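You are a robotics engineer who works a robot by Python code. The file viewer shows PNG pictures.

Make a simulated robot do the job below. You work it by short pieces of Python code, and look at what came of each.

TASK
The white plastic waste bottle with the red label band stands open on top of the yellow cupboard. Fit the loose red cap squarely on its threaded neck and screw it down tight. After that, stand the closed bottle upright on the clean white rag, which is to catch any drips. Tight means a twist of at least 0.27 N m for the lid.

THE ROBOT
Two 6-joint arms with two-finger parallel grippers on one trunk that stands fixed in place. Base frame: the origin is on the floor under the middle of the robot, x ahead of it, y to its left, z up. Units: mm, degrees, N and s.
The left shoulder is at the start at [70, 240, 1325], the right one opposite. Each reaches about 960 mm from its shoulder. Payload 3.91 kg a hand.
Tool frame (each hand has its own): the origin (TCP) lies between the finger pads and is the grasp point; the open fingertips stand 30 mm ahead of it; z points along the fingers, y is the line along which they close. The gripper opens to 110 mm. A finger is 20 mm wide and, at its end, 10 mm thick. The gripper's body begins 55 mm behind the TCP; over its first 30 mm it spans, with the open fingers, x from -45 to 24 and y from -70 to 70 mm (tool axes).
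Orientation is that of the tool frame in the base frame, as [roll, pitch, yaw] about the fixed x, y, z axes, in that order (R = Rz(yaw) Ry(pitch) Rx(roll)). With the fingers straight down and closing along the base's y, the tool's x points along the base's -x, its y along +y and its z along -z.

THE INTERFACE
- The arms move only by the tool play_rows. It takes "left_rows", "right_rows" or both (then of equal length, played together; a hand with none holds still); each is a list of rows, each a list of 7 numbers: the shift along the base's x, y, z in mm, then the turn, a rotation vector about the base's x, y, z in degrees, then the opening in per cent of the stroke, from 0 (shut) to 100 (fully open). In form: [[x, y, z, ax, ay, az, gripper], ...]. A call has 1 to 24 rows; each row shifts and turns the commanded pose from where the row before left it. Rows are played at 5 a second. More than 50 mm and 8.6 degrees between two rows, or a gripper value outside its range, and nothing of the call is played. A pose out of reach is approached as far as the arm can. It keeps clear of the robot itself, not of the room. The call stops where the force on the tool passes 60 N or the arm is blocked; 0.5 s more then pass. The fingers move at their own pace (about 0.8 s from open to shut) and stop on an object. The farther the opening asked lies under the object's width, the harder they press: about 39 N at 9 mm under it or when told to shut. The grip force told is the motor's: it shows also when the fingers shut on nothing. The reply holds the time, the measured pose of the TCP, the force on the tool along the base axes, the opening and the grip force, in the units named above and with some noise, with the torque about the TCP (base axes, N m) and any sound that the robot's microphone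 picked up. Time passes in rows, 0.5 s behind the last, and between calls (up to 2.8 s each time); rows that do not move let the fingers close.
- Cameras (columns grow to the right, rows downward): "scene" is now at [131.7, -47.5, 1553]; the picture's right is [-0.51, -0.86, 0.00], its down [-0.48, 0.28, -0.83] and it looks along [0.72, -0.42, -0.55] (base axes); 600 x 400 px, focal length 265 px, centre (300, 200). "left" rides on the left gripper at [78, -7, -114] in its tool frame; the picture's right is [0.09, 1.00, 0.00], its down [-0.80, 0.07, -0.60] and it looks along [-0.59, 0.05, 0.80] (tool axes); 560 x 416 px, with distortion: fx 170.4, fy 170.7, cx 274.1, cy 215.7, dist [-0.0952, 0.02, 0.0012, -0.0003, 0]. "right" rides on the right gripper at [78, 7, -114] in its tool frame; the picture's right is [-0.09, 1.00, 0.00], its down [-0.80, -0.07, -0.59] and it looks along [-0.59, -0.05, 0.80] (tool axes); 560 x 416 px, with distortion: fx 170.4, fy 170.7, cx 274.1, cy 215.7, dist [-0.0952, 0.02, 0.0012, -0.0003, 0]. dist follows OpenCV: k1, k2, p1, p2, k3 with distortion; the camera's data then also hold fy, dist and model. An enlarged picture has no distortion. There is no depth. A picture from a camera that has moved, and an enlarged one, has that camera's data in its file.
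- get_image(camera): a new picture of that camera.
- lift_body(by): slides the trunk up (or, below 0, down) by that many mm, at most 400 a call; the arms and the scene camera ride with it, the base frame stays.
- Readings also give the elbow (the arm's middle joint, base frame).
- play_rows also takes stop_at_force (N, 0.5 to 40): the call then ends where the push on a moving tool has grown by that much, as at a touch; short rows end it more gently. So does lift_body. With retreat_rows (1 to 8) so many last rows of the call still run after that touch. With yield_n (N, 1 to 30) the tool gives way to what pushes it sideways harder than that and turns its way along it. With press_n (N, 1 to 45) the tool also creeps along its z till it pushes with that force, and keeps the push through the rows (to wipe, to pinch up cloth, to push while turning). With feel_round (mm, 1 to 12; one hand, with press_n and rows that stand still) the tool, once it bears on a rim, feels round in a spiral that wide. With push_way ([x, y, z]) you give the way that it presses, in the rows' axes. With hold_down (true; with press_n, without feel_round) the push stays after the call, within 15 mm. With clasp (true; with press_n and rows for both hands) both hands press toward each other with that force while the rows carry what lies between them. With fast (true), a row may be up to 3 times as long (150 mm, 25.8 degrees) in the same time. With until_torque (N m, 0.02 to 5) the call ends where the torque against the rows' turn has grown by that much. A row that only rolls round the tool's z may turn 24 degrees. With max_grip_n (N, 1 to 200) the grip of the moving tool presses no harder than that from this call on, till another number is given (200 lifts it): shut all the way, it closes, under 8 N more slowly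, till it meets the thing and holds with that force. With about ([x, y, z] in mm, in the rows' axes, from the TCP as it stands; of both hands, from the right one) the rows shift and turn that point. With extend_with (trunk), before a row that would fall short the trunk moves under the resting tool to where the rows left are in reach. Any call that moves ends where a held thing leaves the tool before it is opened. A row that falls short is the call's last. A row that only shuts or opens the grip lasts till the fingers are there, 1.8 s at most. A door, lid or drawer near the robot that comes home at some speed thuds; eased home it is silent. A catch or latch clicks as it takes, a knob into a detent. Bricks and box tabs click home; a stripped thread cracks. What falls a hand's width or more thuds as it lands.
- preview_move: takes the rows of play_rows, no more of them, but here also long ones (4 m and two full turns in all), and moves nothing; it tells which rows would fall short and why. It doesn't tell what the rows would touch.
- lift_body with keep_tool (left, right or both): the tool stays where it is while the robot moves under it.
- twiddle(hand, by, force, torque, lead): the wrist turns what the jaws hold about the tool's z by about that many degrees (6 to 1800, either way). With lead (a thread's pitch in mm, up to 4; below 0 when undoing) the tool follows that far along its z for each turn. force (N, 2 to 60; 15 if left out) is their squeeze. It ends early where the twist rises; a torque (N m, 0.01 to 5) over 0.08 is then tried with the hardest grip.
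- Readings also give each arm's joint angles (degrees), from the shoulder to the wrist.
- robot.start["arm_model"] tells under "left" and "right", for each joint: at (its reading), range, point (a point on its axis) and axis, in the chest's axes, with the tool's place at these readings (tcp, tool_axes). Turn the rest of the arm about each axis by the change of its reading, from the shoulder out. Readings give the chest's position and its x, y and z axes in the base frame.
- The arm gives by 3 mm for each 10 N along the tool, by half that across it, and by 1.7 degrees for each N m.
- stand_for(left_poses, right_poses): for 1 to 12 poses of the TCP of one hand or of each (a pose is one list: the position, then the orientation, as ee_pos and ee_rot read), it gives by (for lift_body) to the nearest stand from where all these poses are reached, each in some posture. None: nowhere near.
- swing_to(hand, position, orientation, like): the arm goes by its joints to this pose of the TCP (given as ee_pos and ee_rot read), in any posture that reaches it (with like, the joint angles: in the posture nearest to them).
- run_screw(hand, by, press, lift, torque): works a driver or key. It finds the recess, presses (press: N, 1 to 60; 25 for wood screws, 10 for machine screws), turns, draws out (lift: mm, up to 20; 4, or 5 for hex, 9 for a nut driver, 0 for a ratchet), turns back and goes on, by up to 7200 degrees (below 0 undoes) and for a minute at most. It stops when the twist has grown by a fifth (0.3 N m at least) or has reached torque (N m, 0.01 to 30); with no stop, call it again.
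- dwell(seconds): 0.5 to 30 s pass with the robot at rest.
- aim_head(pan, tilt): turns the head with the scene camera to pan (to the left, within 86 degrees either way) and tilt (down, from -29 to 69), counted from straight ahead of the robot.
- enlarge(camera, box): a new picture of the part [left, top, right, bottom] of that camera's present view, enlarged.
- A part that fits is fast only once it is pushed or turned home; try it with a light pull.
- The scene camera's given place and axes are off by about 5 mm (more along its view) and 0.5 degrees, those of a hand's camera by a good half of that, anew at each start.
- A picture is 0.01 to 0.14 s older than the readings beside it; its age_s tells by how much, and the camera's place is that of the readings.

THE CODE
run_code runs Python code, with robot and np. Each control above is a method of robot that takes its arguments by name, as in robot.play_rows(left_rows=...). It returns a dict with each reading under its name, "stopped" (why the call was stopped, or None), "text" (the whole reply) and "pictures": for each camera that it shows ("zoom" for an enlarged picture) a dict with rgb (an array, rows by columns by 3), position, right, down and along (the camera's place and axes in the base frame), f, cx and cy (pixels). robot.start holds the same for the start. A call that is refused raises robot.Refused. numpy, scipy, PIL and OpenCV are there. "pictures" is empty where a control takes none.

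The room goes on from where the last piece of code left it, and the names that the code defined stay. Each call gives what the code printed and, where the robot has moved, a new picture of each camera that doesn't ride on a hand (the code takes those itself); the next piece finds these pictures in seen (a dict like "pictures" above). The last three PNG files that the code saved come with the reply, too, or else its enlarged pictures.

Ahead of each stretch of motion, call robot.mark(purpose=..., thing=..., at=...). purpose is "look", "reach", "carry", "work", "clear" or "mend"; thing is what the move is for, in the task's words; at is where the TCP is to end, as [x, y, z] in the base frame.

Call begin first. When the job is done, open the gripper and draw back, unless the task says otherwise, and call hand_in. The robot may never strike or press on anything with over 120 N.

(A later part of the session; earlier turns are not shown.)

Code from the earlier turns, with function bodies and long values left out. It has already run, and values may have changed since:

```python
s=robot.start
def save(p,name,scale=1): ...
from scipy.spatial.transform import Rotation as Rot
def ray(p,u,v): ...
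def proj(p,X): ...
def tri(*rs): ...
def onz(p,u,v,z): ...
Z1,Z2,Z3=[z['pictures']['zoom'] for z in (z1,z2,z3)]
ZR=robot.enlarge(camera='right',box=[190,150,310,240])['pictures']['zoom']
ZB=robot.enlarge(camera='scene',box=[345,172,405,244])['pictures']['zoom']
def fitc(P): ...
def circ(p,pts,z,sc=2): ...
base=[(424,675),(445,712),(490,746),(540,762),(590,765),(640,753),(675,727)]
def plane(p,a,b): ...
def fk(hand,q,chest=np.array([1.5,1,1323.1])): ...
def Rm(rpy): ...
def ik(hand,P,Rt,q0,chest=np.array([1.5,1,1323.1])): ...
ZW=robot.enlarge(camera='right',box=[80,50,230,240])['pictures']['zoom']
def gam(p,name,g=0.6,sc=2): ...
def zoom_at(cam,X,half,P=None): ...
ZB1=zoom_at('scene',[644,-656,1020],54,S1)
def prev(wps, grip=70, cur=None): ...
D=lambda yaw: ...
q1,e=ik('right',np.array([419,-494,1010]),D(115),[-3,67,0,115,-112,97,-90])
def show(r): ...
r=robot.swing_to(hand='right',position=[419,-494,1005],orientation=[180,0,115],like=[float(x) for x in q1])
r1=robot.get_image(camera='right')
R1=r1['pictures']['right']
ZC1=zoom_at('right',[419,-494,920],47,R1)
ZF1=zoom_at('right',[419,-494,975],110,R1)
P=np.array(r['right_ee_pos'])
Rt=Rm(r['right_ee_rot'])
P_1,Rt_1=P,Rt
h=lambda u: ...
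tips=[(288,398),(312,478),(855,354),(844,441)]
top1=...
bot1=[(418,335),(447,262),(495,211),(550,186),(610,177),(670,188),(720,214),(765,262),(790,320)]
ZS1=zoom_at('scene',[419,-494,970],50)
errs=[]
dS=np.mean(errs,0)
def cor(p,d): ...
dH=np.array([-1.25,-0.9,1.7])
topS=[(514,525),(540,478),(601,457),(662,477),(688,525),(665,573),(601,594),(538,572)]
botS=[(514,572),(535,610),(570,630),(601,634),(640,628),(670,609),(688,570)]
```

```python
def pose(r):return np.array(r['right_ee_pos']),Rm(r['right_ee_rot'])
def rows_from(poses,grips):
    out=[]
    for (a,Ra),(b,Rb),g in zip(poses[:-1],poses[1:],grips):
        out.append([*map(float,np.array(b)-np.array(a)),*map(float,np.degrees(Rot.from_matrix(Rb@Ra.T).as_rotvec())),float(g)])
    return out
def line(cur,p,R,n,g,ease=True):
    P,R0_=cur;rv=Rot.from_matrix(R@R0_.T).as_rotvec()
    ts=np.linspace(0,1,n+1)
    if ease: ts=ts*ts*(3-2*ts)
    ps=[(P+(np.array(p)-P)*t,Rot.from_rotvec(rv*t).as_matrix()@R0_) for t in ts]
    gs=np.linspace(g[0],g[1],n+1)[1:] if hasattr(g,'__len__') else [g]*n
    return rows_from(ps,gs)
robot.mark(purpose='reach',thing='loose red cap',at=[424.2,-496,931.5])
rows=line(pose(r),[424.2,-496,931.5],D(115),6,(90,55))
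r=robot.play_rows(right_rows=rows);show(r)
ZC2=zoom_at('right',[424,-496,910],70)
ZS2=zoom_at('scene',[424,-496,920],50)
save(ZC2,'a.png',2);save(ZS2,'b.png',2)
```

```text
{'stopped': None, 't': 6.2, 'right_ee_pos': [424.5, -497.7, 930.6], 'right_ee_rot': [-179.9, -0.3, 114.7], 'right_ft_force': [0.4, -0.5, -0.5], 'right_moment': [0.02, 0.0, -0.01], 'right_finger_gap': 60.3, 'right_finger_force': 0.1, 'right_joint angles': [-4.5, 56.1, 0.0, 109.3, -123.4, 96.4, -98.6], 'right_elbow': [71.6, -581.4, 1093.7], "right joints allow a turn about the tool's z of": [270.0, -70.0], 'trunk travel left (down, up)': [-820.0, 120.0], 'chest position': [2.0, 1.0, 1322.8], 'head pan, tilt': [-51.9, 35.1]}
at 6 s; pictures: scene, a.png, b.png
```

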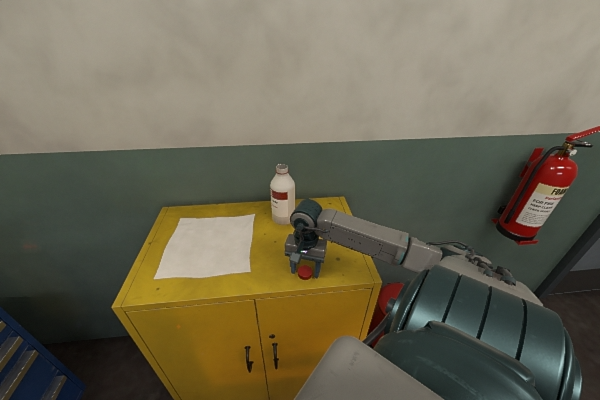

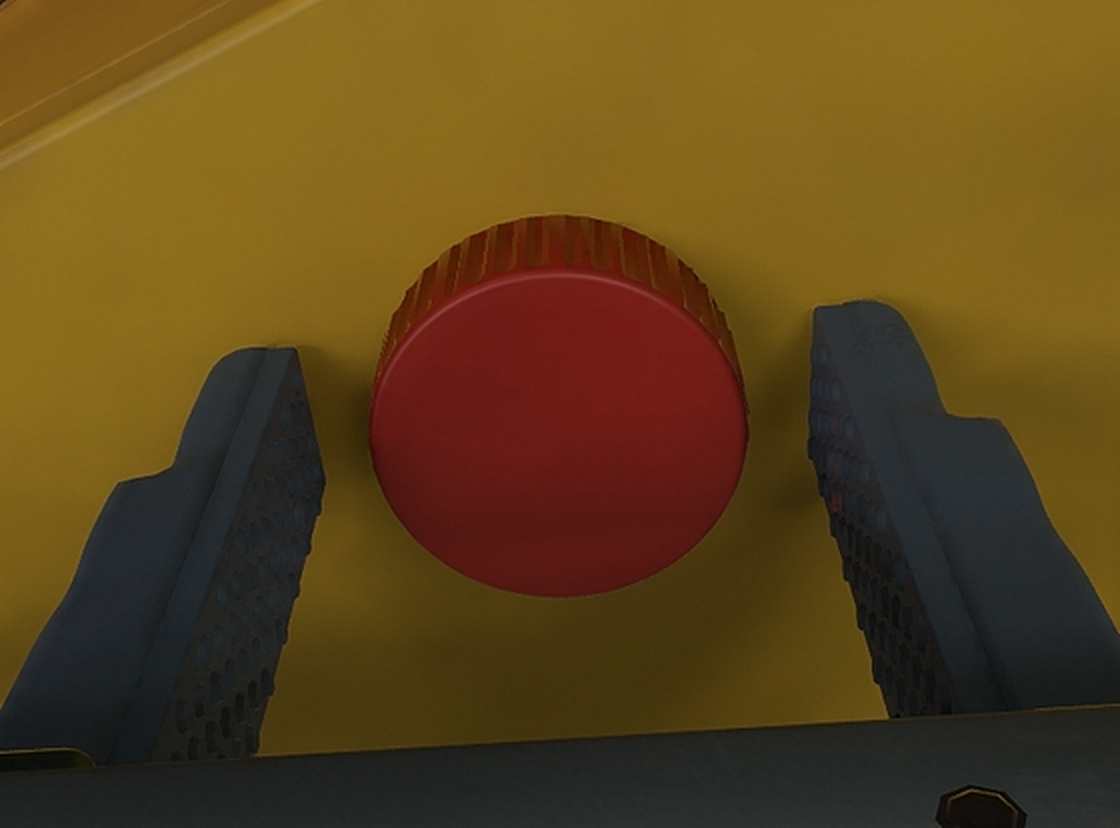

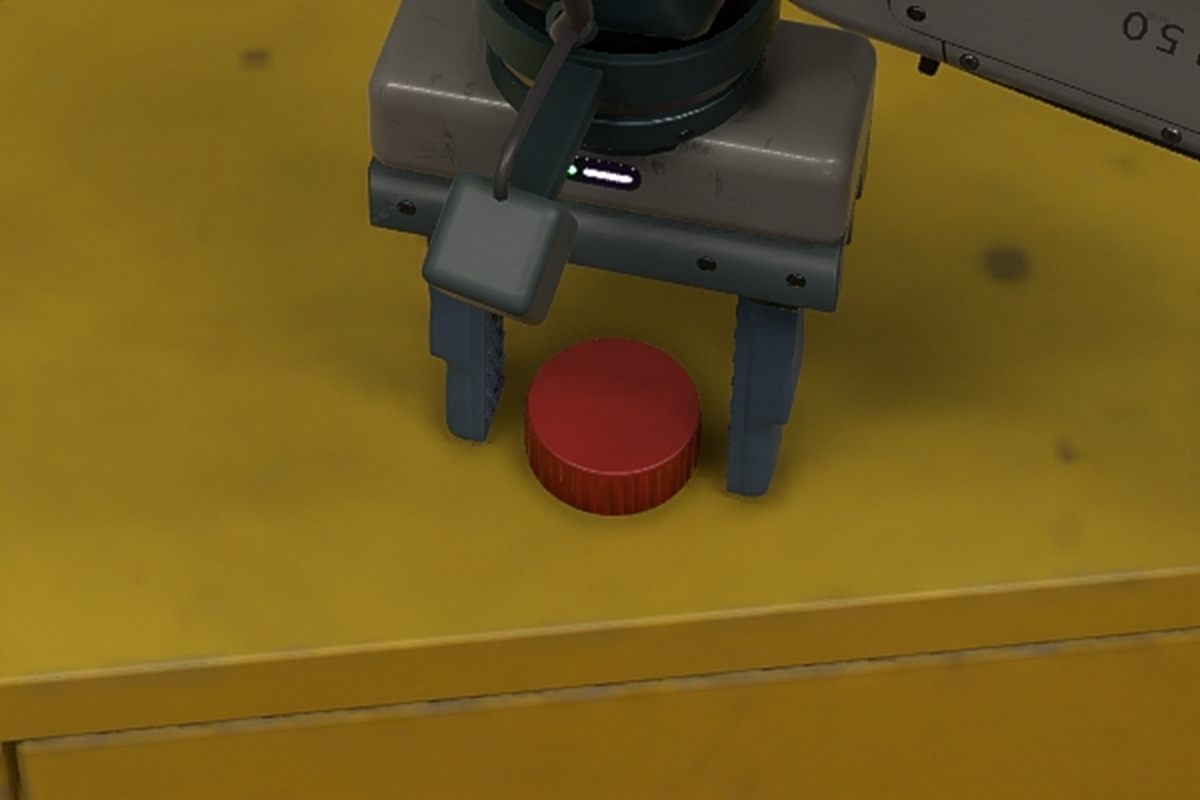

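```python
P,Rt=pose(r)
CT=np.array([78.22,6.81,-114.24])
AX=np.stack([Rt_1.T@np.array(R1[k]) for k in('right','down','along')])
def intool(p):
    q=dict(p);q['position']=CT+dH;q['right'],q['down'],q['along']=AX;return q
print(Rt.T@(ZC2['position']-P))
T2=intool(ZC2)
T=np.array([onz(T2,h(u),h(v),30) for u,v in [(296,348),(326,482),(814,307),(808,449)]]);print(T,T.mean(0))
top2=[(370,435),(392,355),(460,293),(560,269),(660,295),(725,355),(747,430),(722,512),(650,576),(562,597),(470,577),(397,515)]
bot2=[(385,335),(420,275),(485,230),(560,214),(635,228),(690,267),(725,320)]
for z in (15,17,19):print(z,circ(T2,top2,z))
for z in (30,32,34):print(z,circ(T2,bot2,z))
for z in (911,913,915,917):print(z,circ(cor(ZC2,Rt@dH),top2,z)[:2],circ(cor(ZC1,Rt_1@dH),top1,z)[:2])
for t,uv in [((9.3,30,30),(486,440)),((9.3,-30,30),(726,490))]:
    X=P+Rt@np.array(t);o,d=ray(ZS2,h(uv[0]),h(uv[1]));e=X-(o+d*((X-o)@d));print(e)
```

```text
[  79.54    6.49 -116.6 ]
[[  9.49 -30.63  30.  ]
 [ -9.31 -30.61  30.  ]
 [  9.43  30.54  30.  ]
 [ -9.75  30.38  30.  ]] [-0.03 -0.08 30.  ]
15 (array([2.13, 0.01]), np.float64(20.98), array([ 0. ,  0.1,  0. , -0. , -0.1,  0. ,  0. , -0.1,  0.1,  0.1, -0. ,
       -0.1]))
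17 (array([ 0.96, -0.08]), np.float64(21.3), array([ 0. ,  0.1,  0. , -0. , -0.1,  0. ,  0. , -0.1,  0.1,  0.1, -0. ,
       -0.2]))
19 (array([-0.21, -0.18]), np.float64(21.63), array([ 0. ,  0.1,  0. , -0. , -0.1,  0. ,  0. , -0.1,  0.1,  0.1, -0. ,
       -0.2]))
30 (array([ 1.74, -0.01]), np.float64(21.44), array([ 0.1, -0.1, -0.1,  0. ,  0.2, -0. , -0.1]))
32 (array([ 0.68, -0.1 ]), np.float64(21.74), array([ 0.1, -0.1, -0.1,  0. ,  0.2, -0. , -0.1]))
34 (array([-0.38, -0.18]), np.float64(22.04), array([ 0.1, -0.1, -0.1,  0. ,  0.2, -0. , -0.1]))
911 (array([ 424.33, -499.15]), np.float64(22.16)) (array([ 424.46, -496.94]), np.float64(21.92))
913 (array([ 423.93, -498.05]), np.float64(21.84)) (array([ 424.15, -496.2 ]), np.float64(21.71))
915 (array([ 423.53, -496.94]), np.float64(21.51)) (array([ 423.85, -495.45]), np.float64(21.5))
917 (array([ 423.13, -495.84]), np.float64(21.18)) (array([ 423.54, -494.7 ]), np.float64(21.28))
[-0.97  2.47 -2.06]
[ 1.33  2.86 -1.33]
at 6 s; pictures: none, as the robot has not moved
```

```python
r=robot.play_rows(right_rows=[[0,0,0,0,0,0,0]]);show(r)
if 38<r['right_finger_gap']<47:
    robot.mark(purpose='carry',thing='red cap',at=[646,-657,1175])
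    r=robot.lift_body(by=115);show(r)
R3=robot.get_image(camera='right')['pictures']['right']
P,Rt=pose(r)
ZC3=zoom_at('right',P+[0,0,-20],70,R3)
S3=robot.get_image(camera='scene')['pictures']['scene']
ZS3=zoom_at('scene',P+[0,0,-15],50,S3)
ZB3=zoom_at('scene',[646,-657,1015],50,S3)
print(Rt.T@(ZC3['position']-P))
save(ZC3,'a.png',2);save(ZS3,'b.png',2);save(ZB3,'c.png',2)
```

```text
{'stopped': None, 't': 7.3, 'right_ee_pos': [424.0, -497.8, 930.6], 'right_ee_rot': [-179.8, 0.0, 114.7], 'right_ft_force': [1.0, 0.4, 0.4], 'right_mean force': [0.14, 0.07, -0.04], 'right_moment': [0.04, -0.02, 0.0], 'right_finger_gap': 42.4, 'right_finger_force': 39.1, 'right_joint angles': [-4.6, 56.2, 0.0, 109.4, -123.6, 96.3, -98.5], 'right_elbow': [71.6, -581.4, 1093.7], "right joints allow a turn about the tool's z of": [270.0, -70.0], 'trunk travel left (down, up)': [-820.0, 120.0], 'chest position': [1.8, 1.0, 1322.8], 'head pan, tilt': [-51.9, 35.1]}
{'stopped': None, 't': 9.4, 'right_ee_pos': [424.5, -497.8, 1046.4], 'right_ee_rot': [-179.7, -0.1, 114.6], 'right_ft_force': [0.0, 0.1, 1.2], 'right_moment': [-0.02, 0.0, -0.04], 'right_finger_gap': 42.4, 'right_finger_force': 38.9, 'right_joint angles': [-4.5, 55.9, 0.0, 109.3, -123.9, 96.4, -98.7], 'right_elbow': [72.3, -580.4, 1209.8], 'trunk travel left (down, up)': [-935.0, 5.0], 'chest position': [3.6, -0.6, 1438.2], 'head pan, tilt': [-51.9, 35.1]}
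[  77.77    6.77 -113.3 ]
at 9 s; pictures: scene, a.png, b.png, c.png
```

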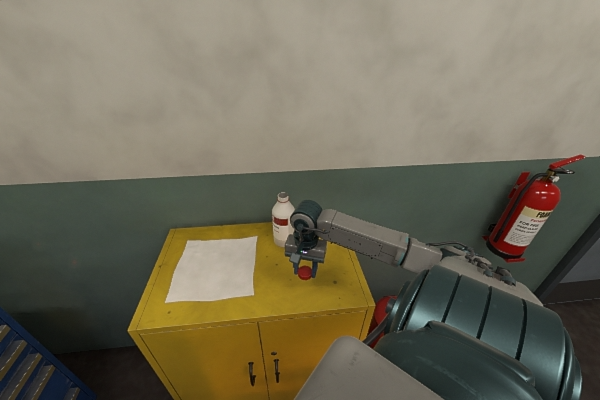

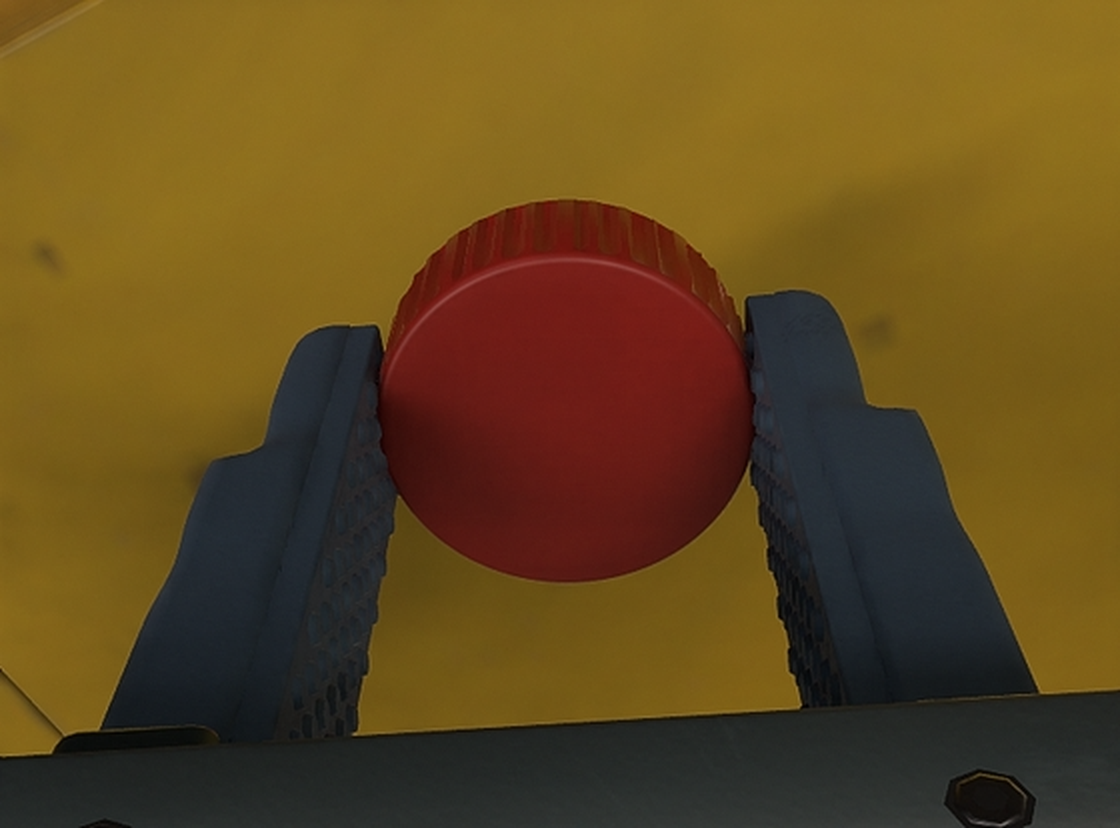

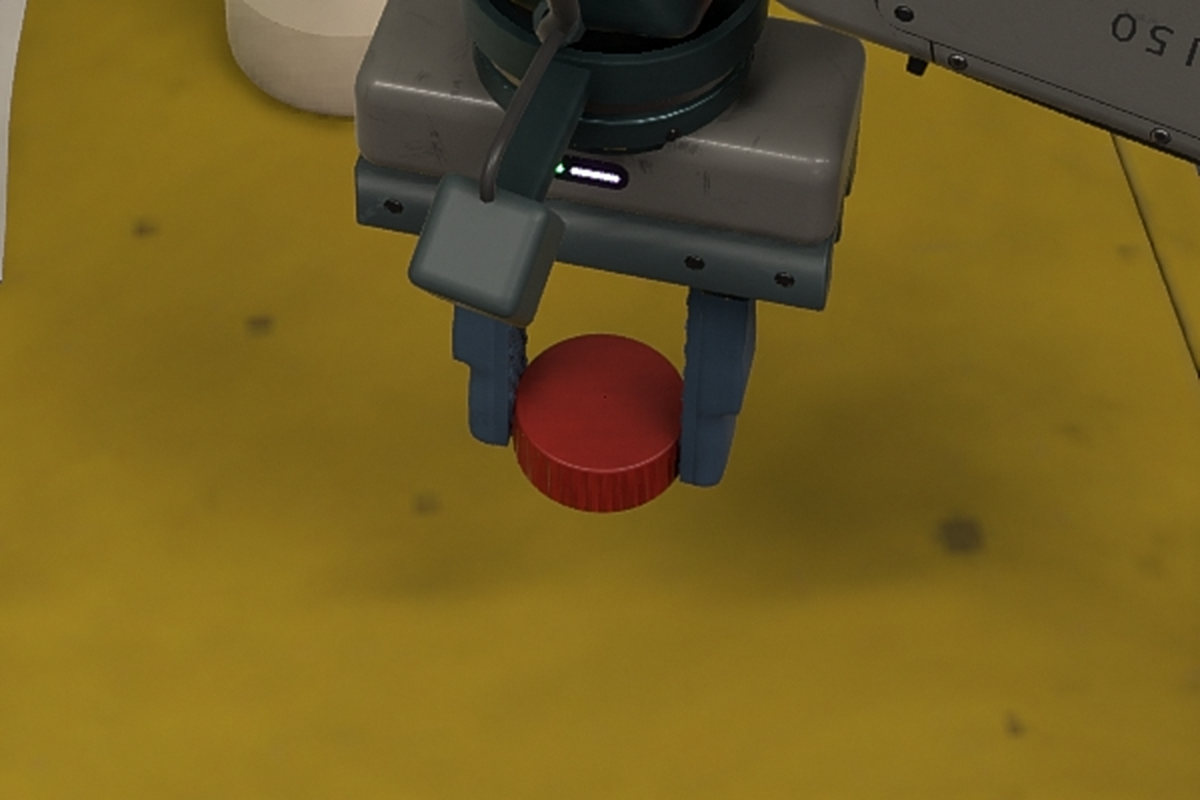

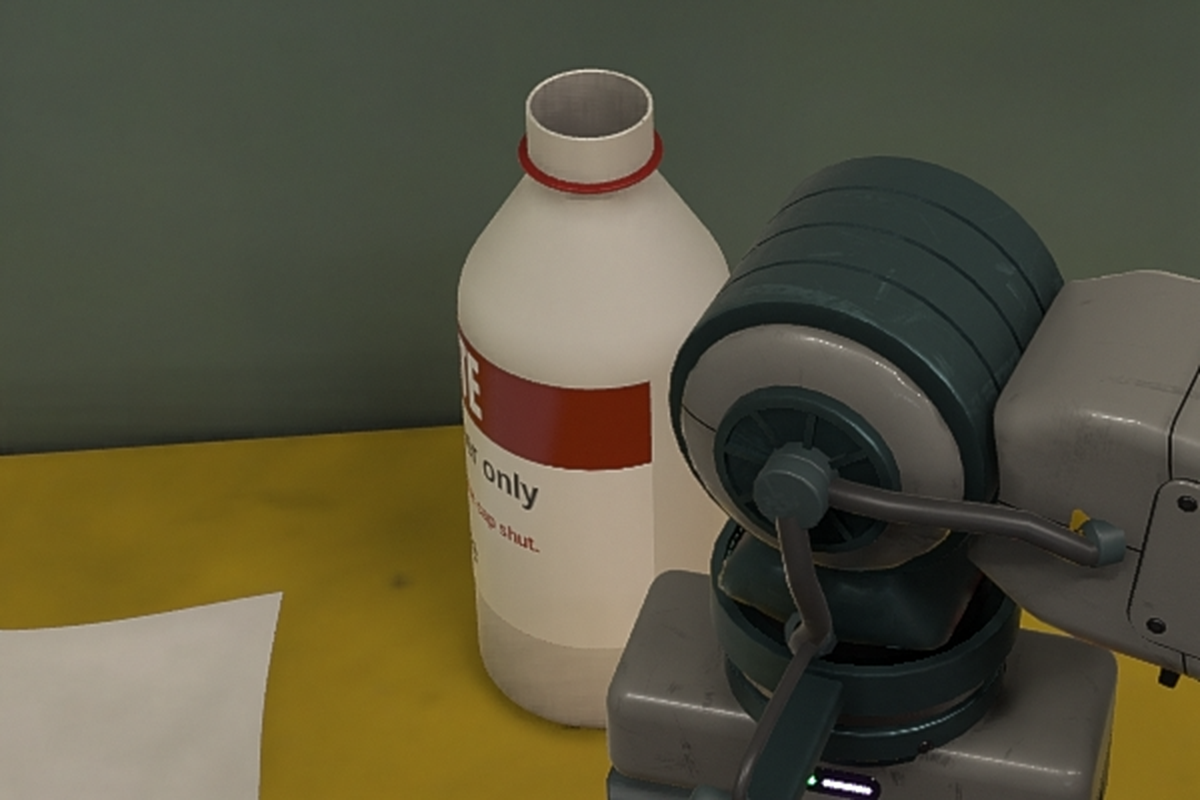

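```python
base1=[(482,675),(500,710),(550,736),(607,744),(665,735),(712,708),(732,670)]
for z in (898,900):print('base',circ(cor(ZB1,dS),base1,z),circ(cor(ZB,dS),base,z)[:2])
print('baseR',circ(cor(ZR,Rm(s['right_ee_rot'])@dH),[(125,333),(140,319),(160,314),(185,319),(205,335),(214,355)],900,1))
print(tri(ray(cor(ZB1,dS),h(589),h(97.5)),ray(cor(ZB3,dS),h(589.5),h(104))))
for z in (1118,1121,1124,1127):print(onz(cor(ZB1,dS),h(589),h(97.5),z),onz(cor(ZB3,dS),h(589.5),h(104),z))
e1,e2=onz(cor(ZB1,dS),h(0),h(503),898),onz(cor(ZB1,dS),h(1200),h(434),898)
tt=(e2-e1)[:2];tt/=np.linalg.norm(tt);c=circ(cor(ZB1,dS),base1,899)[0]
print('edge dist',np.cross(tt,c-e1[:2]),tt)
from scipy.interpolate import CubicSpline
def tiltR(deg,az):
    # fingers lean toward azimuth az
    a=np.radians(az);return Rot.from_rotvec(np.radians(deg)*np.array([np.sin(a),-np.cos(a),0])).as_matrix()
def bez(pts,t):
    pts=[np.array(p,float) for p in pts]
    while len(pts)>1: pts=[a*(1-t)+b*t for a,b in zip(pts[:-1],pts[1:])]
    return pts[0]
P,Rt=pose(r)
N=16;ts=np.linspace(0,1,N+1);ts=ts*ts*(3-2*ts)
goal=np.array([649,-657,1195])
ps=[(P,Rt)]+[(bez([P,P+[40,-28,110],goal+[-100,72,8],goal],t),tiltR(9*np.sin(np.pi*t)**1.0,-10)@D(115)) for t in ts[1:]]
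q=r['right_joint angles'];CH=np.array(r['chest position'])
for p,R in ps:
    q,e=ik('right',p,R,q,CH);print(p,q,round(e,1))
rows=rows_from(ps,[0]*N)
print(robot.preview_move(right_rows=rows)['text'])
```

```text
base (array([ 655.45, -662.81]), np.float64(44.03), array([ 0.2,  0.2, -0.6, -0.2,  0.4,  0.4, -0.4])) (array([ 651.05, -658.39]), np.float64(42.49))
base (array([ 653.77, -660.98]), np.float64(43.89), array([ 0.2,  0.2, -0.6, -0.2,  0.4,  0.4, -0.4])) (array([ 649.47, -656.51]), np.float64(42.36))
baseR (array([ 650.01, -656.85]), np.float64(42.22), array([ 0. , -0.4,  0.4,  0.4, -0.9,  0.4]))
(array([ 645.39, -653.61, 1127.49]), [0.5, 0.5])
[ 657.11 -667.13 1118.  ] [ 655.2  -663.63 1118.  ]
[ 653.29 -662.96 1121.  ] [ 652.21 -660.36 1121.  ]
[ 649.47 -658.78 1124.  ] [ 649.22 -657.09 1124.  ]
[ 645.66 -654.6  1127.  ] [ 646.23 -653.82 1127.  ]
edge dist -119.43864974649976 [-0.72 -0.69]
[ 424.5 -497.8 1046.4] [  -4.02   55.35    0.    108.75 -124.19   97.06  -99.15] 0.0
[ 425.86 -498.76 1050.08] [  -4.17   56.13   -0.    109.05 -123.63   96.28  -99.18] 0.0
[ 429.9  -501.58 1060.23] [  -3.8    57.57   -0.    109.44 -122.51   95.64  -98.63] 0.0
[ 436.69 -506.33 1075.24] [  -3.07   59.59    0.    109.76 -120.95   94.72  -98.03] 0.0
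[ 446.4  -513.14 1093.35] [  -1.76   61.69   -0.    109.7  -119.33   93.84  -97.77] 0.0
[ 459.15 -522.09 1112.82] [   0.44   63.18    0.    108.91 -118.1    93.57  -98.26] 0.0
[ 474.92 -533.17 1132.05] [   3.87   63.38   -0.    107.13 -117.76   94.59  -99.87] 0.0
[ 493.44 -546.21 1149.75] [   8.69   61.94   -0.    104.14 -118.71   97.21 -102.74] 0.0
[ 514.25 -560.9  1164.95] [  14.62   59.11    0.     99.88 -121.17  101.07 -106.79] 0.0
[ 536.62 -576.74 1177.07] [  21.18   55.51    0.     94.35 -125.1   105.32 -111.78] 0.0
[ 559.65 -593.08 1185.92] [  27.91   51.73    0.     87.72 -130.27  109.11 -117.41] 0.0
[ 582.28 -609.2  1191.65] [  34.46   48.2    -0.     80.24 -136.24  111.79 -123.28] 0.0
[ 603.37 -624.26 1194.72] [  40.61   45.16    0.     72.29 -142.42  113.08 -128.89] 0.0
[ 621.73 -637.41 1195.81] [  46.14   42.74    0.     64.41 -148.18  113.06 -133.77] 0.0
[ 636.2  -647.79 1195.73] [  50.77   40.97   -0.     57.35 -152.9   112.16 -137.53] 0.0
[ 645.64 -654.58 1195.25] [  54.02   39.88   -0.     52.19 -156.09  111.07 -139.92] 0.0
[ 649. -657. 1195.] [  55.23   39.5    -0.     50.21 -157.24  110.57 -140.75] 0.0
every row is in reach
at 9 s; pictures: scene
```

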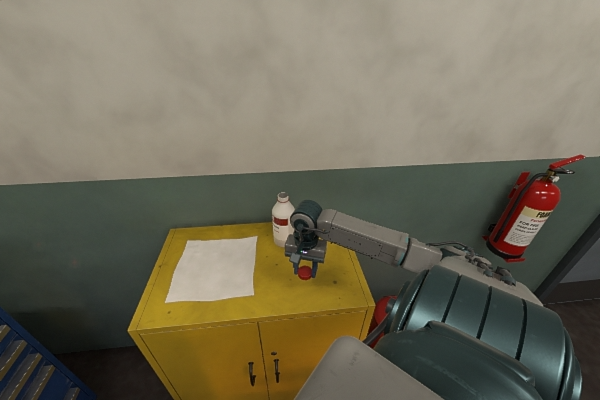

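```python
robot.mark(purpose='carry',thing='red cap to the bottle neck',at=[649,-657,1150])
r=robot.play_rows(right_rows=rows);show(r)
P,Rt=pose(r)
R4=robot.get_image(camera='right')['pictures']['right']
ZC4=zoom_at('right',P+[0,0,-60],75,R4)
S4=robot.get_image(camera='scene')['pictures']['scene']
ZS4=zoom_at('scene',P+[0,0,-50],36,S4)
ZB4=zoom_at('scene',[649,-657,1150],120,S4)
print(Rt.T@(ZC4['position']-P))
save(ZC4,'a.png',2);save(ZS4,'b.png',2);save(ZB4,'c.png',2)
```

```text
{'stopped': None, 't': 13.1, 'right_ee_pos': [646.6, -657.0, 1196.4], 'right_ee_rot': [179.8, -0.1, 115.3], 'right_ft_force': [0.1, 0.3, 0.0], 'right_moment': [0.0, 0.0, -0.01], 'right_finger_gap': 42.4, 'right_finger_force': 39.1, 'right_joint angles': [54.4, 40.1, 0.0, 52.0, -155.9, 111.2, -140.5], 'right_elbow': [337.4, -503.5, 1272.3], "right joints allow a turn about the tool's z of": [310.0, -30.0], 'trunk travel left (down, up)': [-935.0, 5.0], 'chest position': [4.5, -1.1, 1438.2], 'head pan, tilt': [-51.9, 35.1]}
[  76.57    7.08 -113.84]
at 13 s; pictures: scene, a.png, b.png, c.png
```

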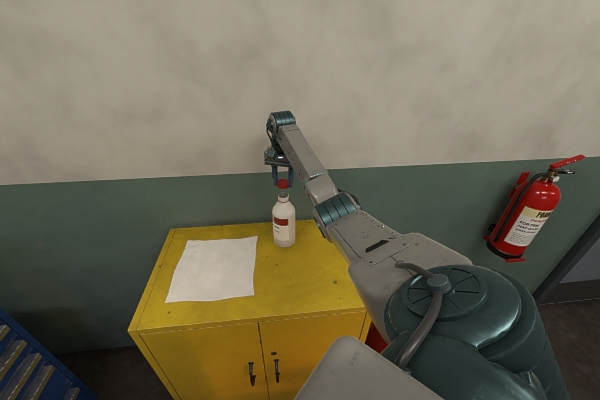

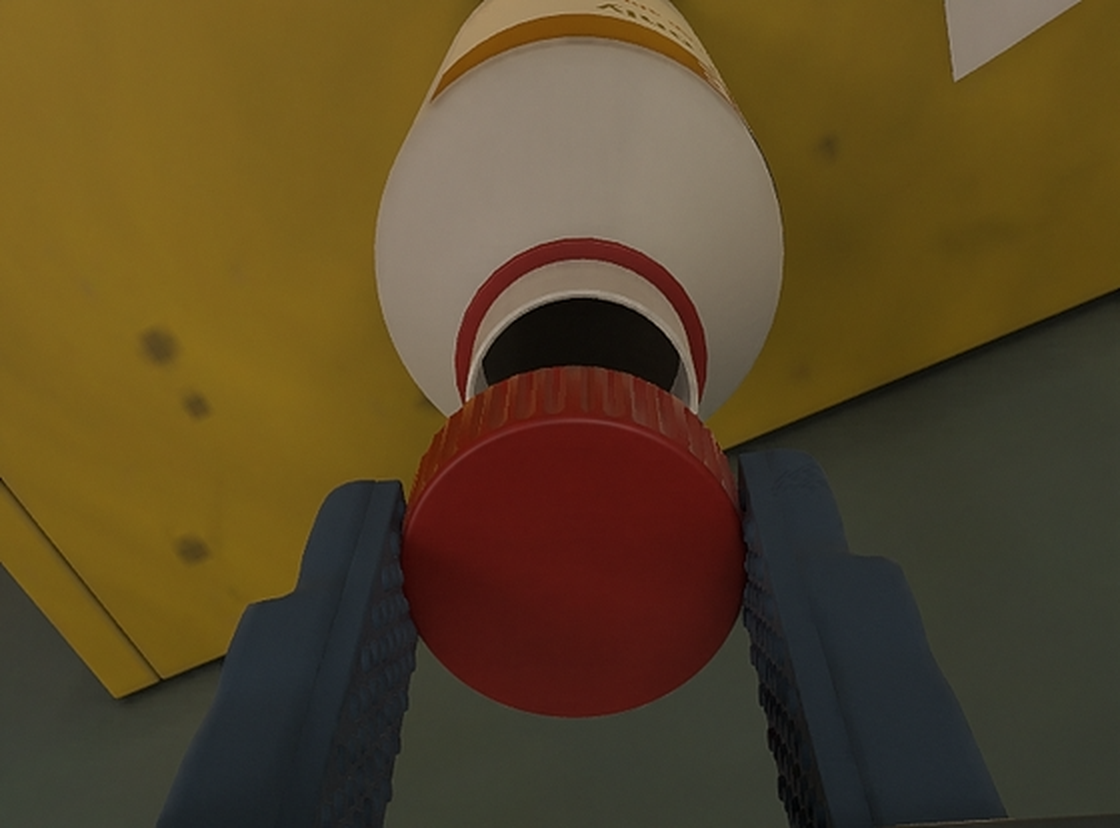

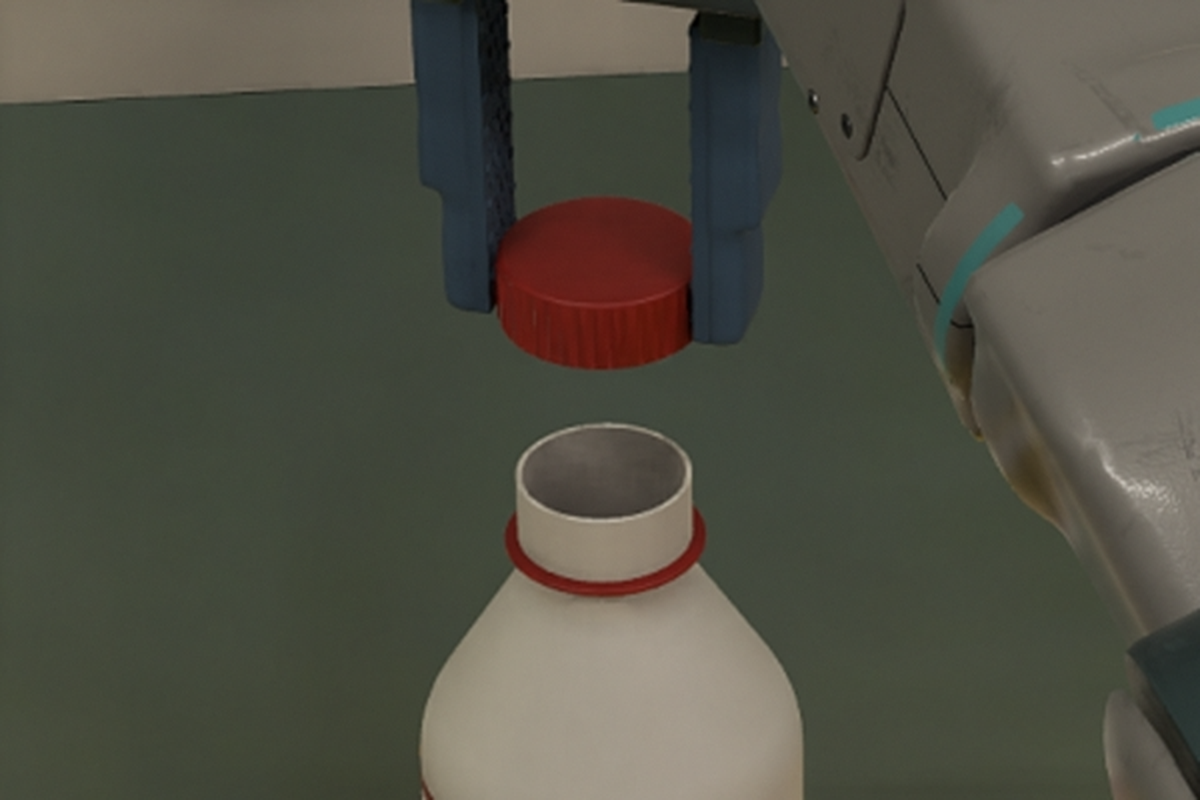

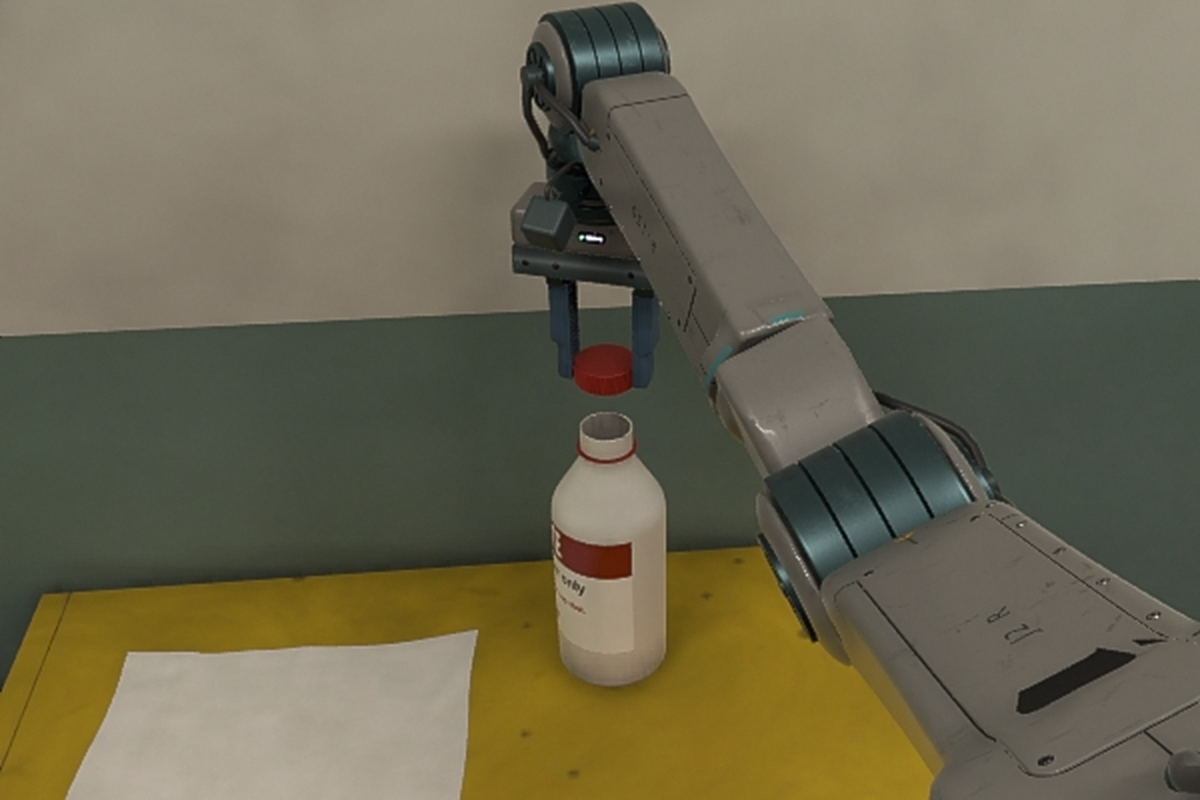

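```python
def world(p,P,Rt):
    q=dict(p);q['position']=P+Rt@(CT+dH);q['right'],q['down'],q['along']=(Rt@AX.T).T;return q
T4=intool(ZC4)
top4=[(402,555),(425,488),(490,435),(575,416),(660,435),(720,487),(744,558),(725,635),(660,697),(578,717),(490,697),(425,636)]
for z in (17,18,19,20):print('cap',z,circ(T4,top4,z))
neck4=[(466,398),(474,356),(500,319),(540,297),(582,291),(625,298),(662,320),(688,357),(698,405)]
W4=world(ZC4,P,Rt)
capS=[(498,252),(530,212),(601,197),(670,211),(680,287),(601,305),(530,290)]
neckS=[(516,471),(540,438),(604,422),(668,438),(692,471),(668,505),(604,521),(540,505)]
cw=P+Rt@np.array([-0.1,-0.1,19]);print('cap world',cw)
c,rr,e=circ(cor(ZS4,dS),capS,cw[2]);print(c,rr,e)
dS4=dS+np.r_[cw[:2]-c,0]
for z in (1119,1121,1123,1125,1127):print(z,circ(W4,neck4,z)[:2],circ(cor(ZS4,dS4),neckS,z)[:2])
e1,e2=onz(W4,h(117),h(698),898),onz(W4,h(1120),h(288),898)
tt=(e2-e1)[:2];tt/=np.linalg.norm(tt);print('edge',np.cross(tt,np.array([649,-657])-e1[:2]),tt)
print('rag BR',onz(W4,h(955),h(81),899))
```

```text
cap 17 (array([ 0.72, -0.16]), np.float64(21.2), array([-0. ,  0.2,  0. ,  0. ,  0.1, -0. , -0.2, -0.2,  0.2,  0.2,  0. ,
       -0.4]))
cap 18 (array([ 0.13, -0.21]), np.float64(21.37), array([-0. ,  0.2,  0. ,  0. ,  0.1, -0. , -0.2, -0.2,  0.2,  0.2,  0. ,
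       -0.4]))
cap 19 (array([-0.46, -0.25]), np.float64(21.53), array([-0. ,  0.2,  0. ,  0. ,  0.1, -0. , -0.2, -0.2,  0.2,  0.2,  0. ,
       -0.4]))
cap 20 (array([-1.05, -0.3 ]), np.float64(21.69), array([-0. ,  0.2,  0. ,  0. ,  0.1, -0. , -0.2, -0.2,  0.2,  0.2,  0. ,
       -0.4]))
cap world [ 646.6  -657.07 1177.4 ]
[ 651.02 -661.37] 21.89 [-0.   0.6  0.1 -0.7  0.6 -0.  -0.6]
1119 (array([ 648.64, -658.44]), np.float64(19.18)) (array([ 649.88, -658.47]), np.float64(19.25))
1121 (array([ 648.33, -657.67]), np.float64(18.98)) (array([ 647.89, -656.29]), np.float64(19.18))
1123 (array([ 648.02, -656.9 ]), np.float64(18.78)) (array([ 645.9 , -654.11]), np.float64(19.11))
1125 (array([ 647.7 , -656.13]), np.float64(18.58)) (array([ 643.91, -651.93]), np.float64(19.04))
1127 (array([ 647.39, -655.36]), np.float64(18.38)) (array([ 641.91, -649.75]), np.float64(18.97))
edge 122.43091283513543 [0.71 0.7 ]
rag BR [ 753.41 -605.72  899.  ]
at 13 s; pictures: none, as the robot has not moved
```

```python
rows=line(pose(r),[648.4,-657.3,1158],D(115),5,0)
r=robot.play_rows(right_rows=rows);show(r)
def look(tag=''):
    global P,Rt
    P,Rt=pose(r)
    a=robot.enlarge(camera='right',box=[222,150,332,232])['pictures']['zoom']
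    b=robot.enlarge(camera='scene',box=[254,175,314,215])['pictures']['zoom']
    c=robot.enlarge(camera='scene',box=[224,172,344,252])['pictures']['zoom']
    save(a,'a.png',2);save(b,'b.png',2);save(c,'c.png',2)
    return a,b,c
A5,B5,C5=look()
```

```text
{'stopped': None, 't': 14.5, 'right_ee_pos': [649.5, -658.5, 1155.9], 'right_ee_rot': [179.8, -0.2, 115.3], 'right_ft_force': [-0.9, 1.1, -0.8], 'right_moment': [-0.02, -0.01, -0.02], 'right_finger_gap': 42.4, 'right_finger_force': 39.3, 'right_joint angles': [52.0, 39.5, 0.0, 49.7, -155.6, 106.8, -140.7], 'right_elbow': [331.4, -500.6, 1259.5], "right joints allow a turn about the tool's z of": [310.0, -30.0], 'trunk travel left (down, up)': [-935.0, 5.0], 'chest position': [4.6, -1.1, 1438.2], 'head pan, tilt': [-51.9, 35.1]}
at 15 s; pictures: scene, a.png, b.png, c.png
```

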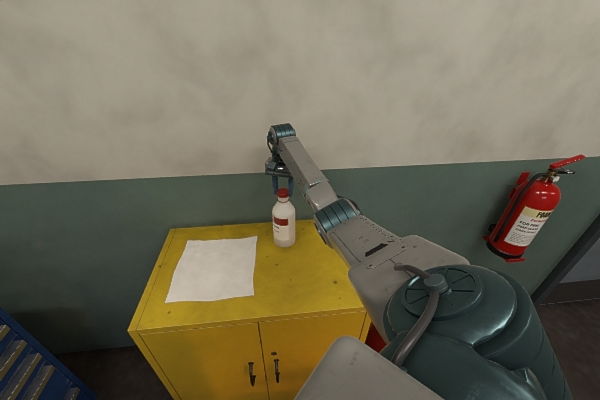

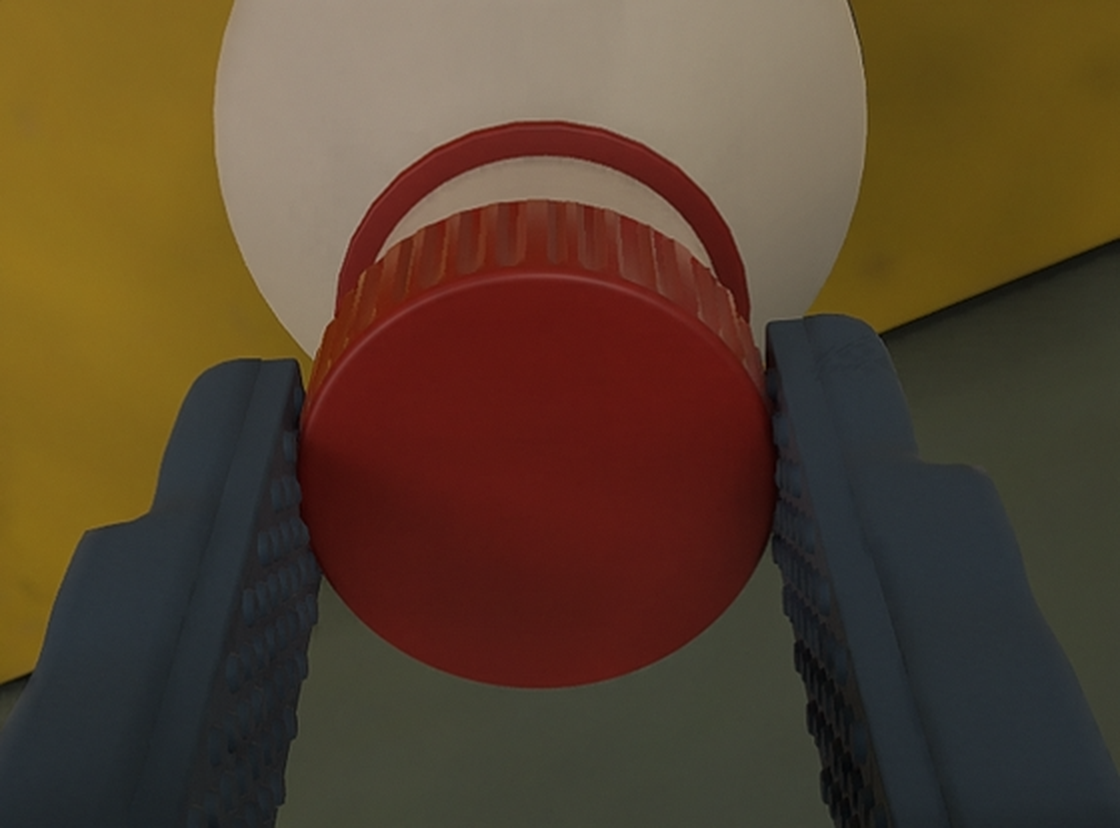

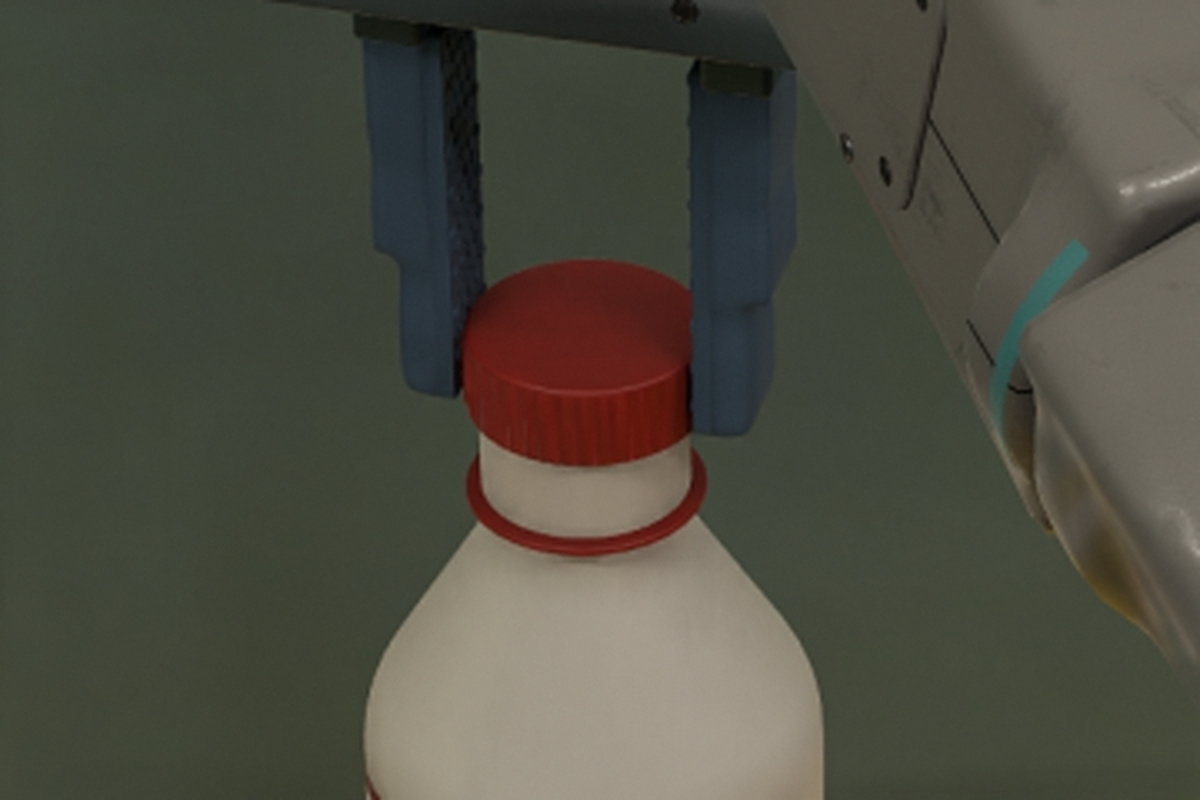

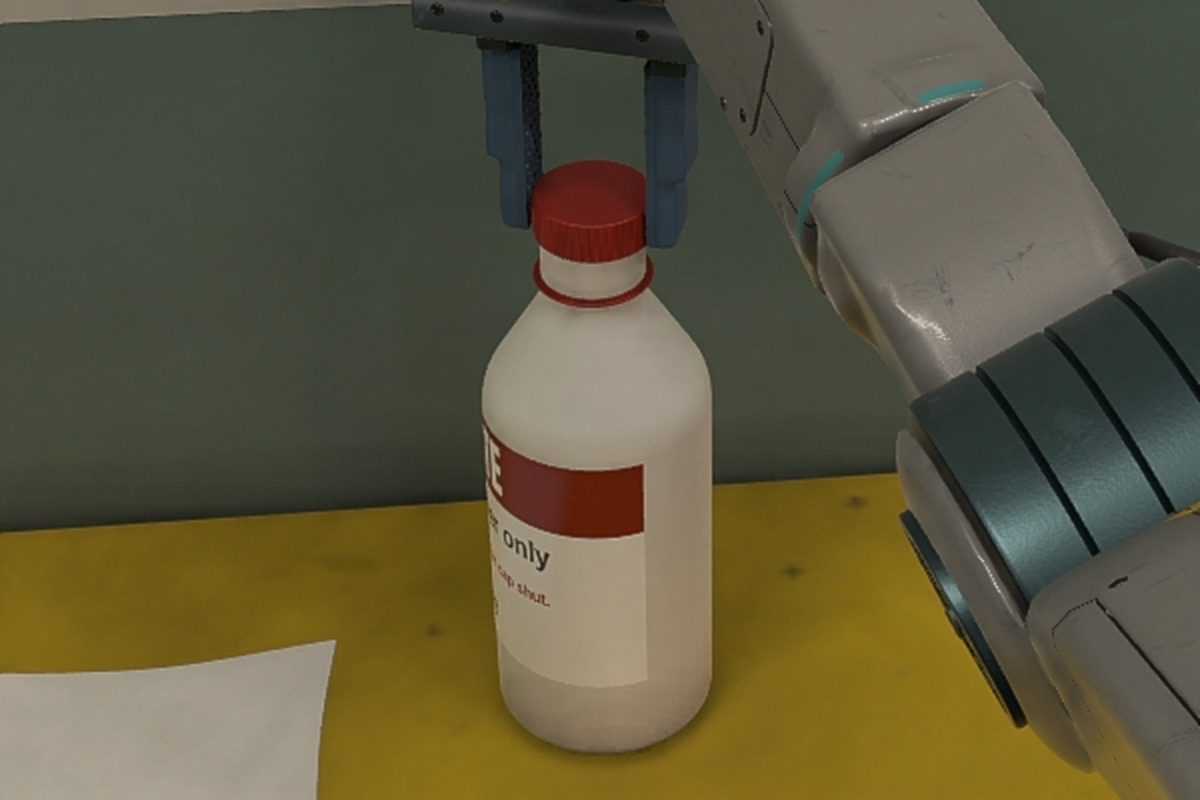

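```python
ring5=[(338,290),(357,228),(405,172),(470,133),(545,121),(615,134),(680,174),(725,228),(749,300)]
capS5=[(464,328),(500,279),(587,260),(675,279),(675,375),(587,394),(500,375)]
ringS5=[(466,487),(485,524),(530,547),(586,556),(642,547),(688,524),(707,483)]
cw=P+Rt@np.array([-0.3,-0.2,19]);print('cap world',cw)
c,rr,e=circ(cor(B5,dS),capS5,cw[2]);print(c,rr,e)
dS5=dS+np.r_[cw[:2]-c,0]
for z in (1101,1103,1105,1107):print(z,circ(world(A5,P,Rt),ring5,z)[:2],circ(cor(B5,dS5),ringS5,z)[:2])
print(circ(intool(A5),[(299,480),(330,378),(420,298),(538,268),(660,298),(745,375),(778,480),(750,580),(660,660),(540,688),(420,660),(332,585)],19))
```

```text
cap world [ 649.48 -658.77 1136.9 ]
[ 652.69 -662.73] 22.23 [ 0.   0.6 -0.2 -0.4  0.6 -0.2 -0.5]
1101 (array([ 650.19, -658.88]), np.float64(22.12)) (array([ 651.03, -658.91]), np.float64(22.24))
1103 (array([ 649.85, -658.02]), np.float64(21.85)) (array([ 649.1, -656.8]), np.float64(22.16))
1105 (array([ 649.51, -657.16]), np.float64(21.59)) (array([ 647.17, -654.68]), np.float64(22.08))
1107 (array([ 649.18, -656.3 ]), np.float64(21.33)) (array([ 645.24, -652.57]), np.float64(22.0))
(array([-0.64, -0.12]), np.float64(21.64), array([-0. , -0.1,  0. ,  0.2,  0. , -0.2, -0.1,  0.1,  0.1,  0. , -0.1,
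       -0. ]))
at 15 s; pictures: none, as the robot has not moved
```

```python
robot.mark(purpose='carry',thing='red cap onto the bottle neck',at=[650,-658,1146])
rows=[[0.5,0.6,-0.7,0,0,0,0]]+[[0,0,-1.3,0,0,0,0]]*12
r=robot.play_rows(right_rows=rows,stop_at_force=5);show(r);print(r['text'][:300])
A6,B6,C6=look()
```

```text
{'stopped': "stopped in row 6 (right hand): the force on the tool changed by as much as was asked; the commanded pose now lies on the row's line, as far along as the tool got", 't': 16.2, 'right_ee_pos': [649.6, -658.5, 1155.0], 'right_ee_rot': [179.8, -0.2, 115.3], 'right_ft_force': [0.2, 0.8, 1.5], 'right_moment': [0.03, 0.06, 0.0], 'right_finger_gap': 42.4, 'right_finger_force': 39.0, 'right_joint angles': [52.0, 39.2, 0.0, 49.5, -155.8, 106.7, -140.7], 'right_elbow': [330.7, -497.6, 1262.0], "right joints allow a turn about the tool's z of": [310.0, -30.0], 'trunk travel left (down, up)': [-935.0, 5.0], 'chest position': [4.4, -0.8, 1438.2], 'head pan, tilt': [-51.9, 35.1], 'stopped in row 6 (right hand)': "the force on the tool changed by as much as was asked; the commanded pose now lies on the row's line, as far along as the tool got"}
t: 16.2
left_ee_pos: [451.3, 378.0, 1327.9]
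left_ee_rot: [179.8, -0.2, 180.0]
left_ft_force: [-0.4, -0.1, -0.2]
left_moment: [0.0, -0.02, -0.03]
left_finger_gap: 110.1
left_finger_force: 0.0
left_joint angles: [-17.6, 143.9, 0.0, 122.3, 131.1, -48.1, 25.0]
left_elbow: [185.5, 478.5, 1749.7]
right_ee
at 16 s; pictures: scene, a.png, b.png, c.png
```

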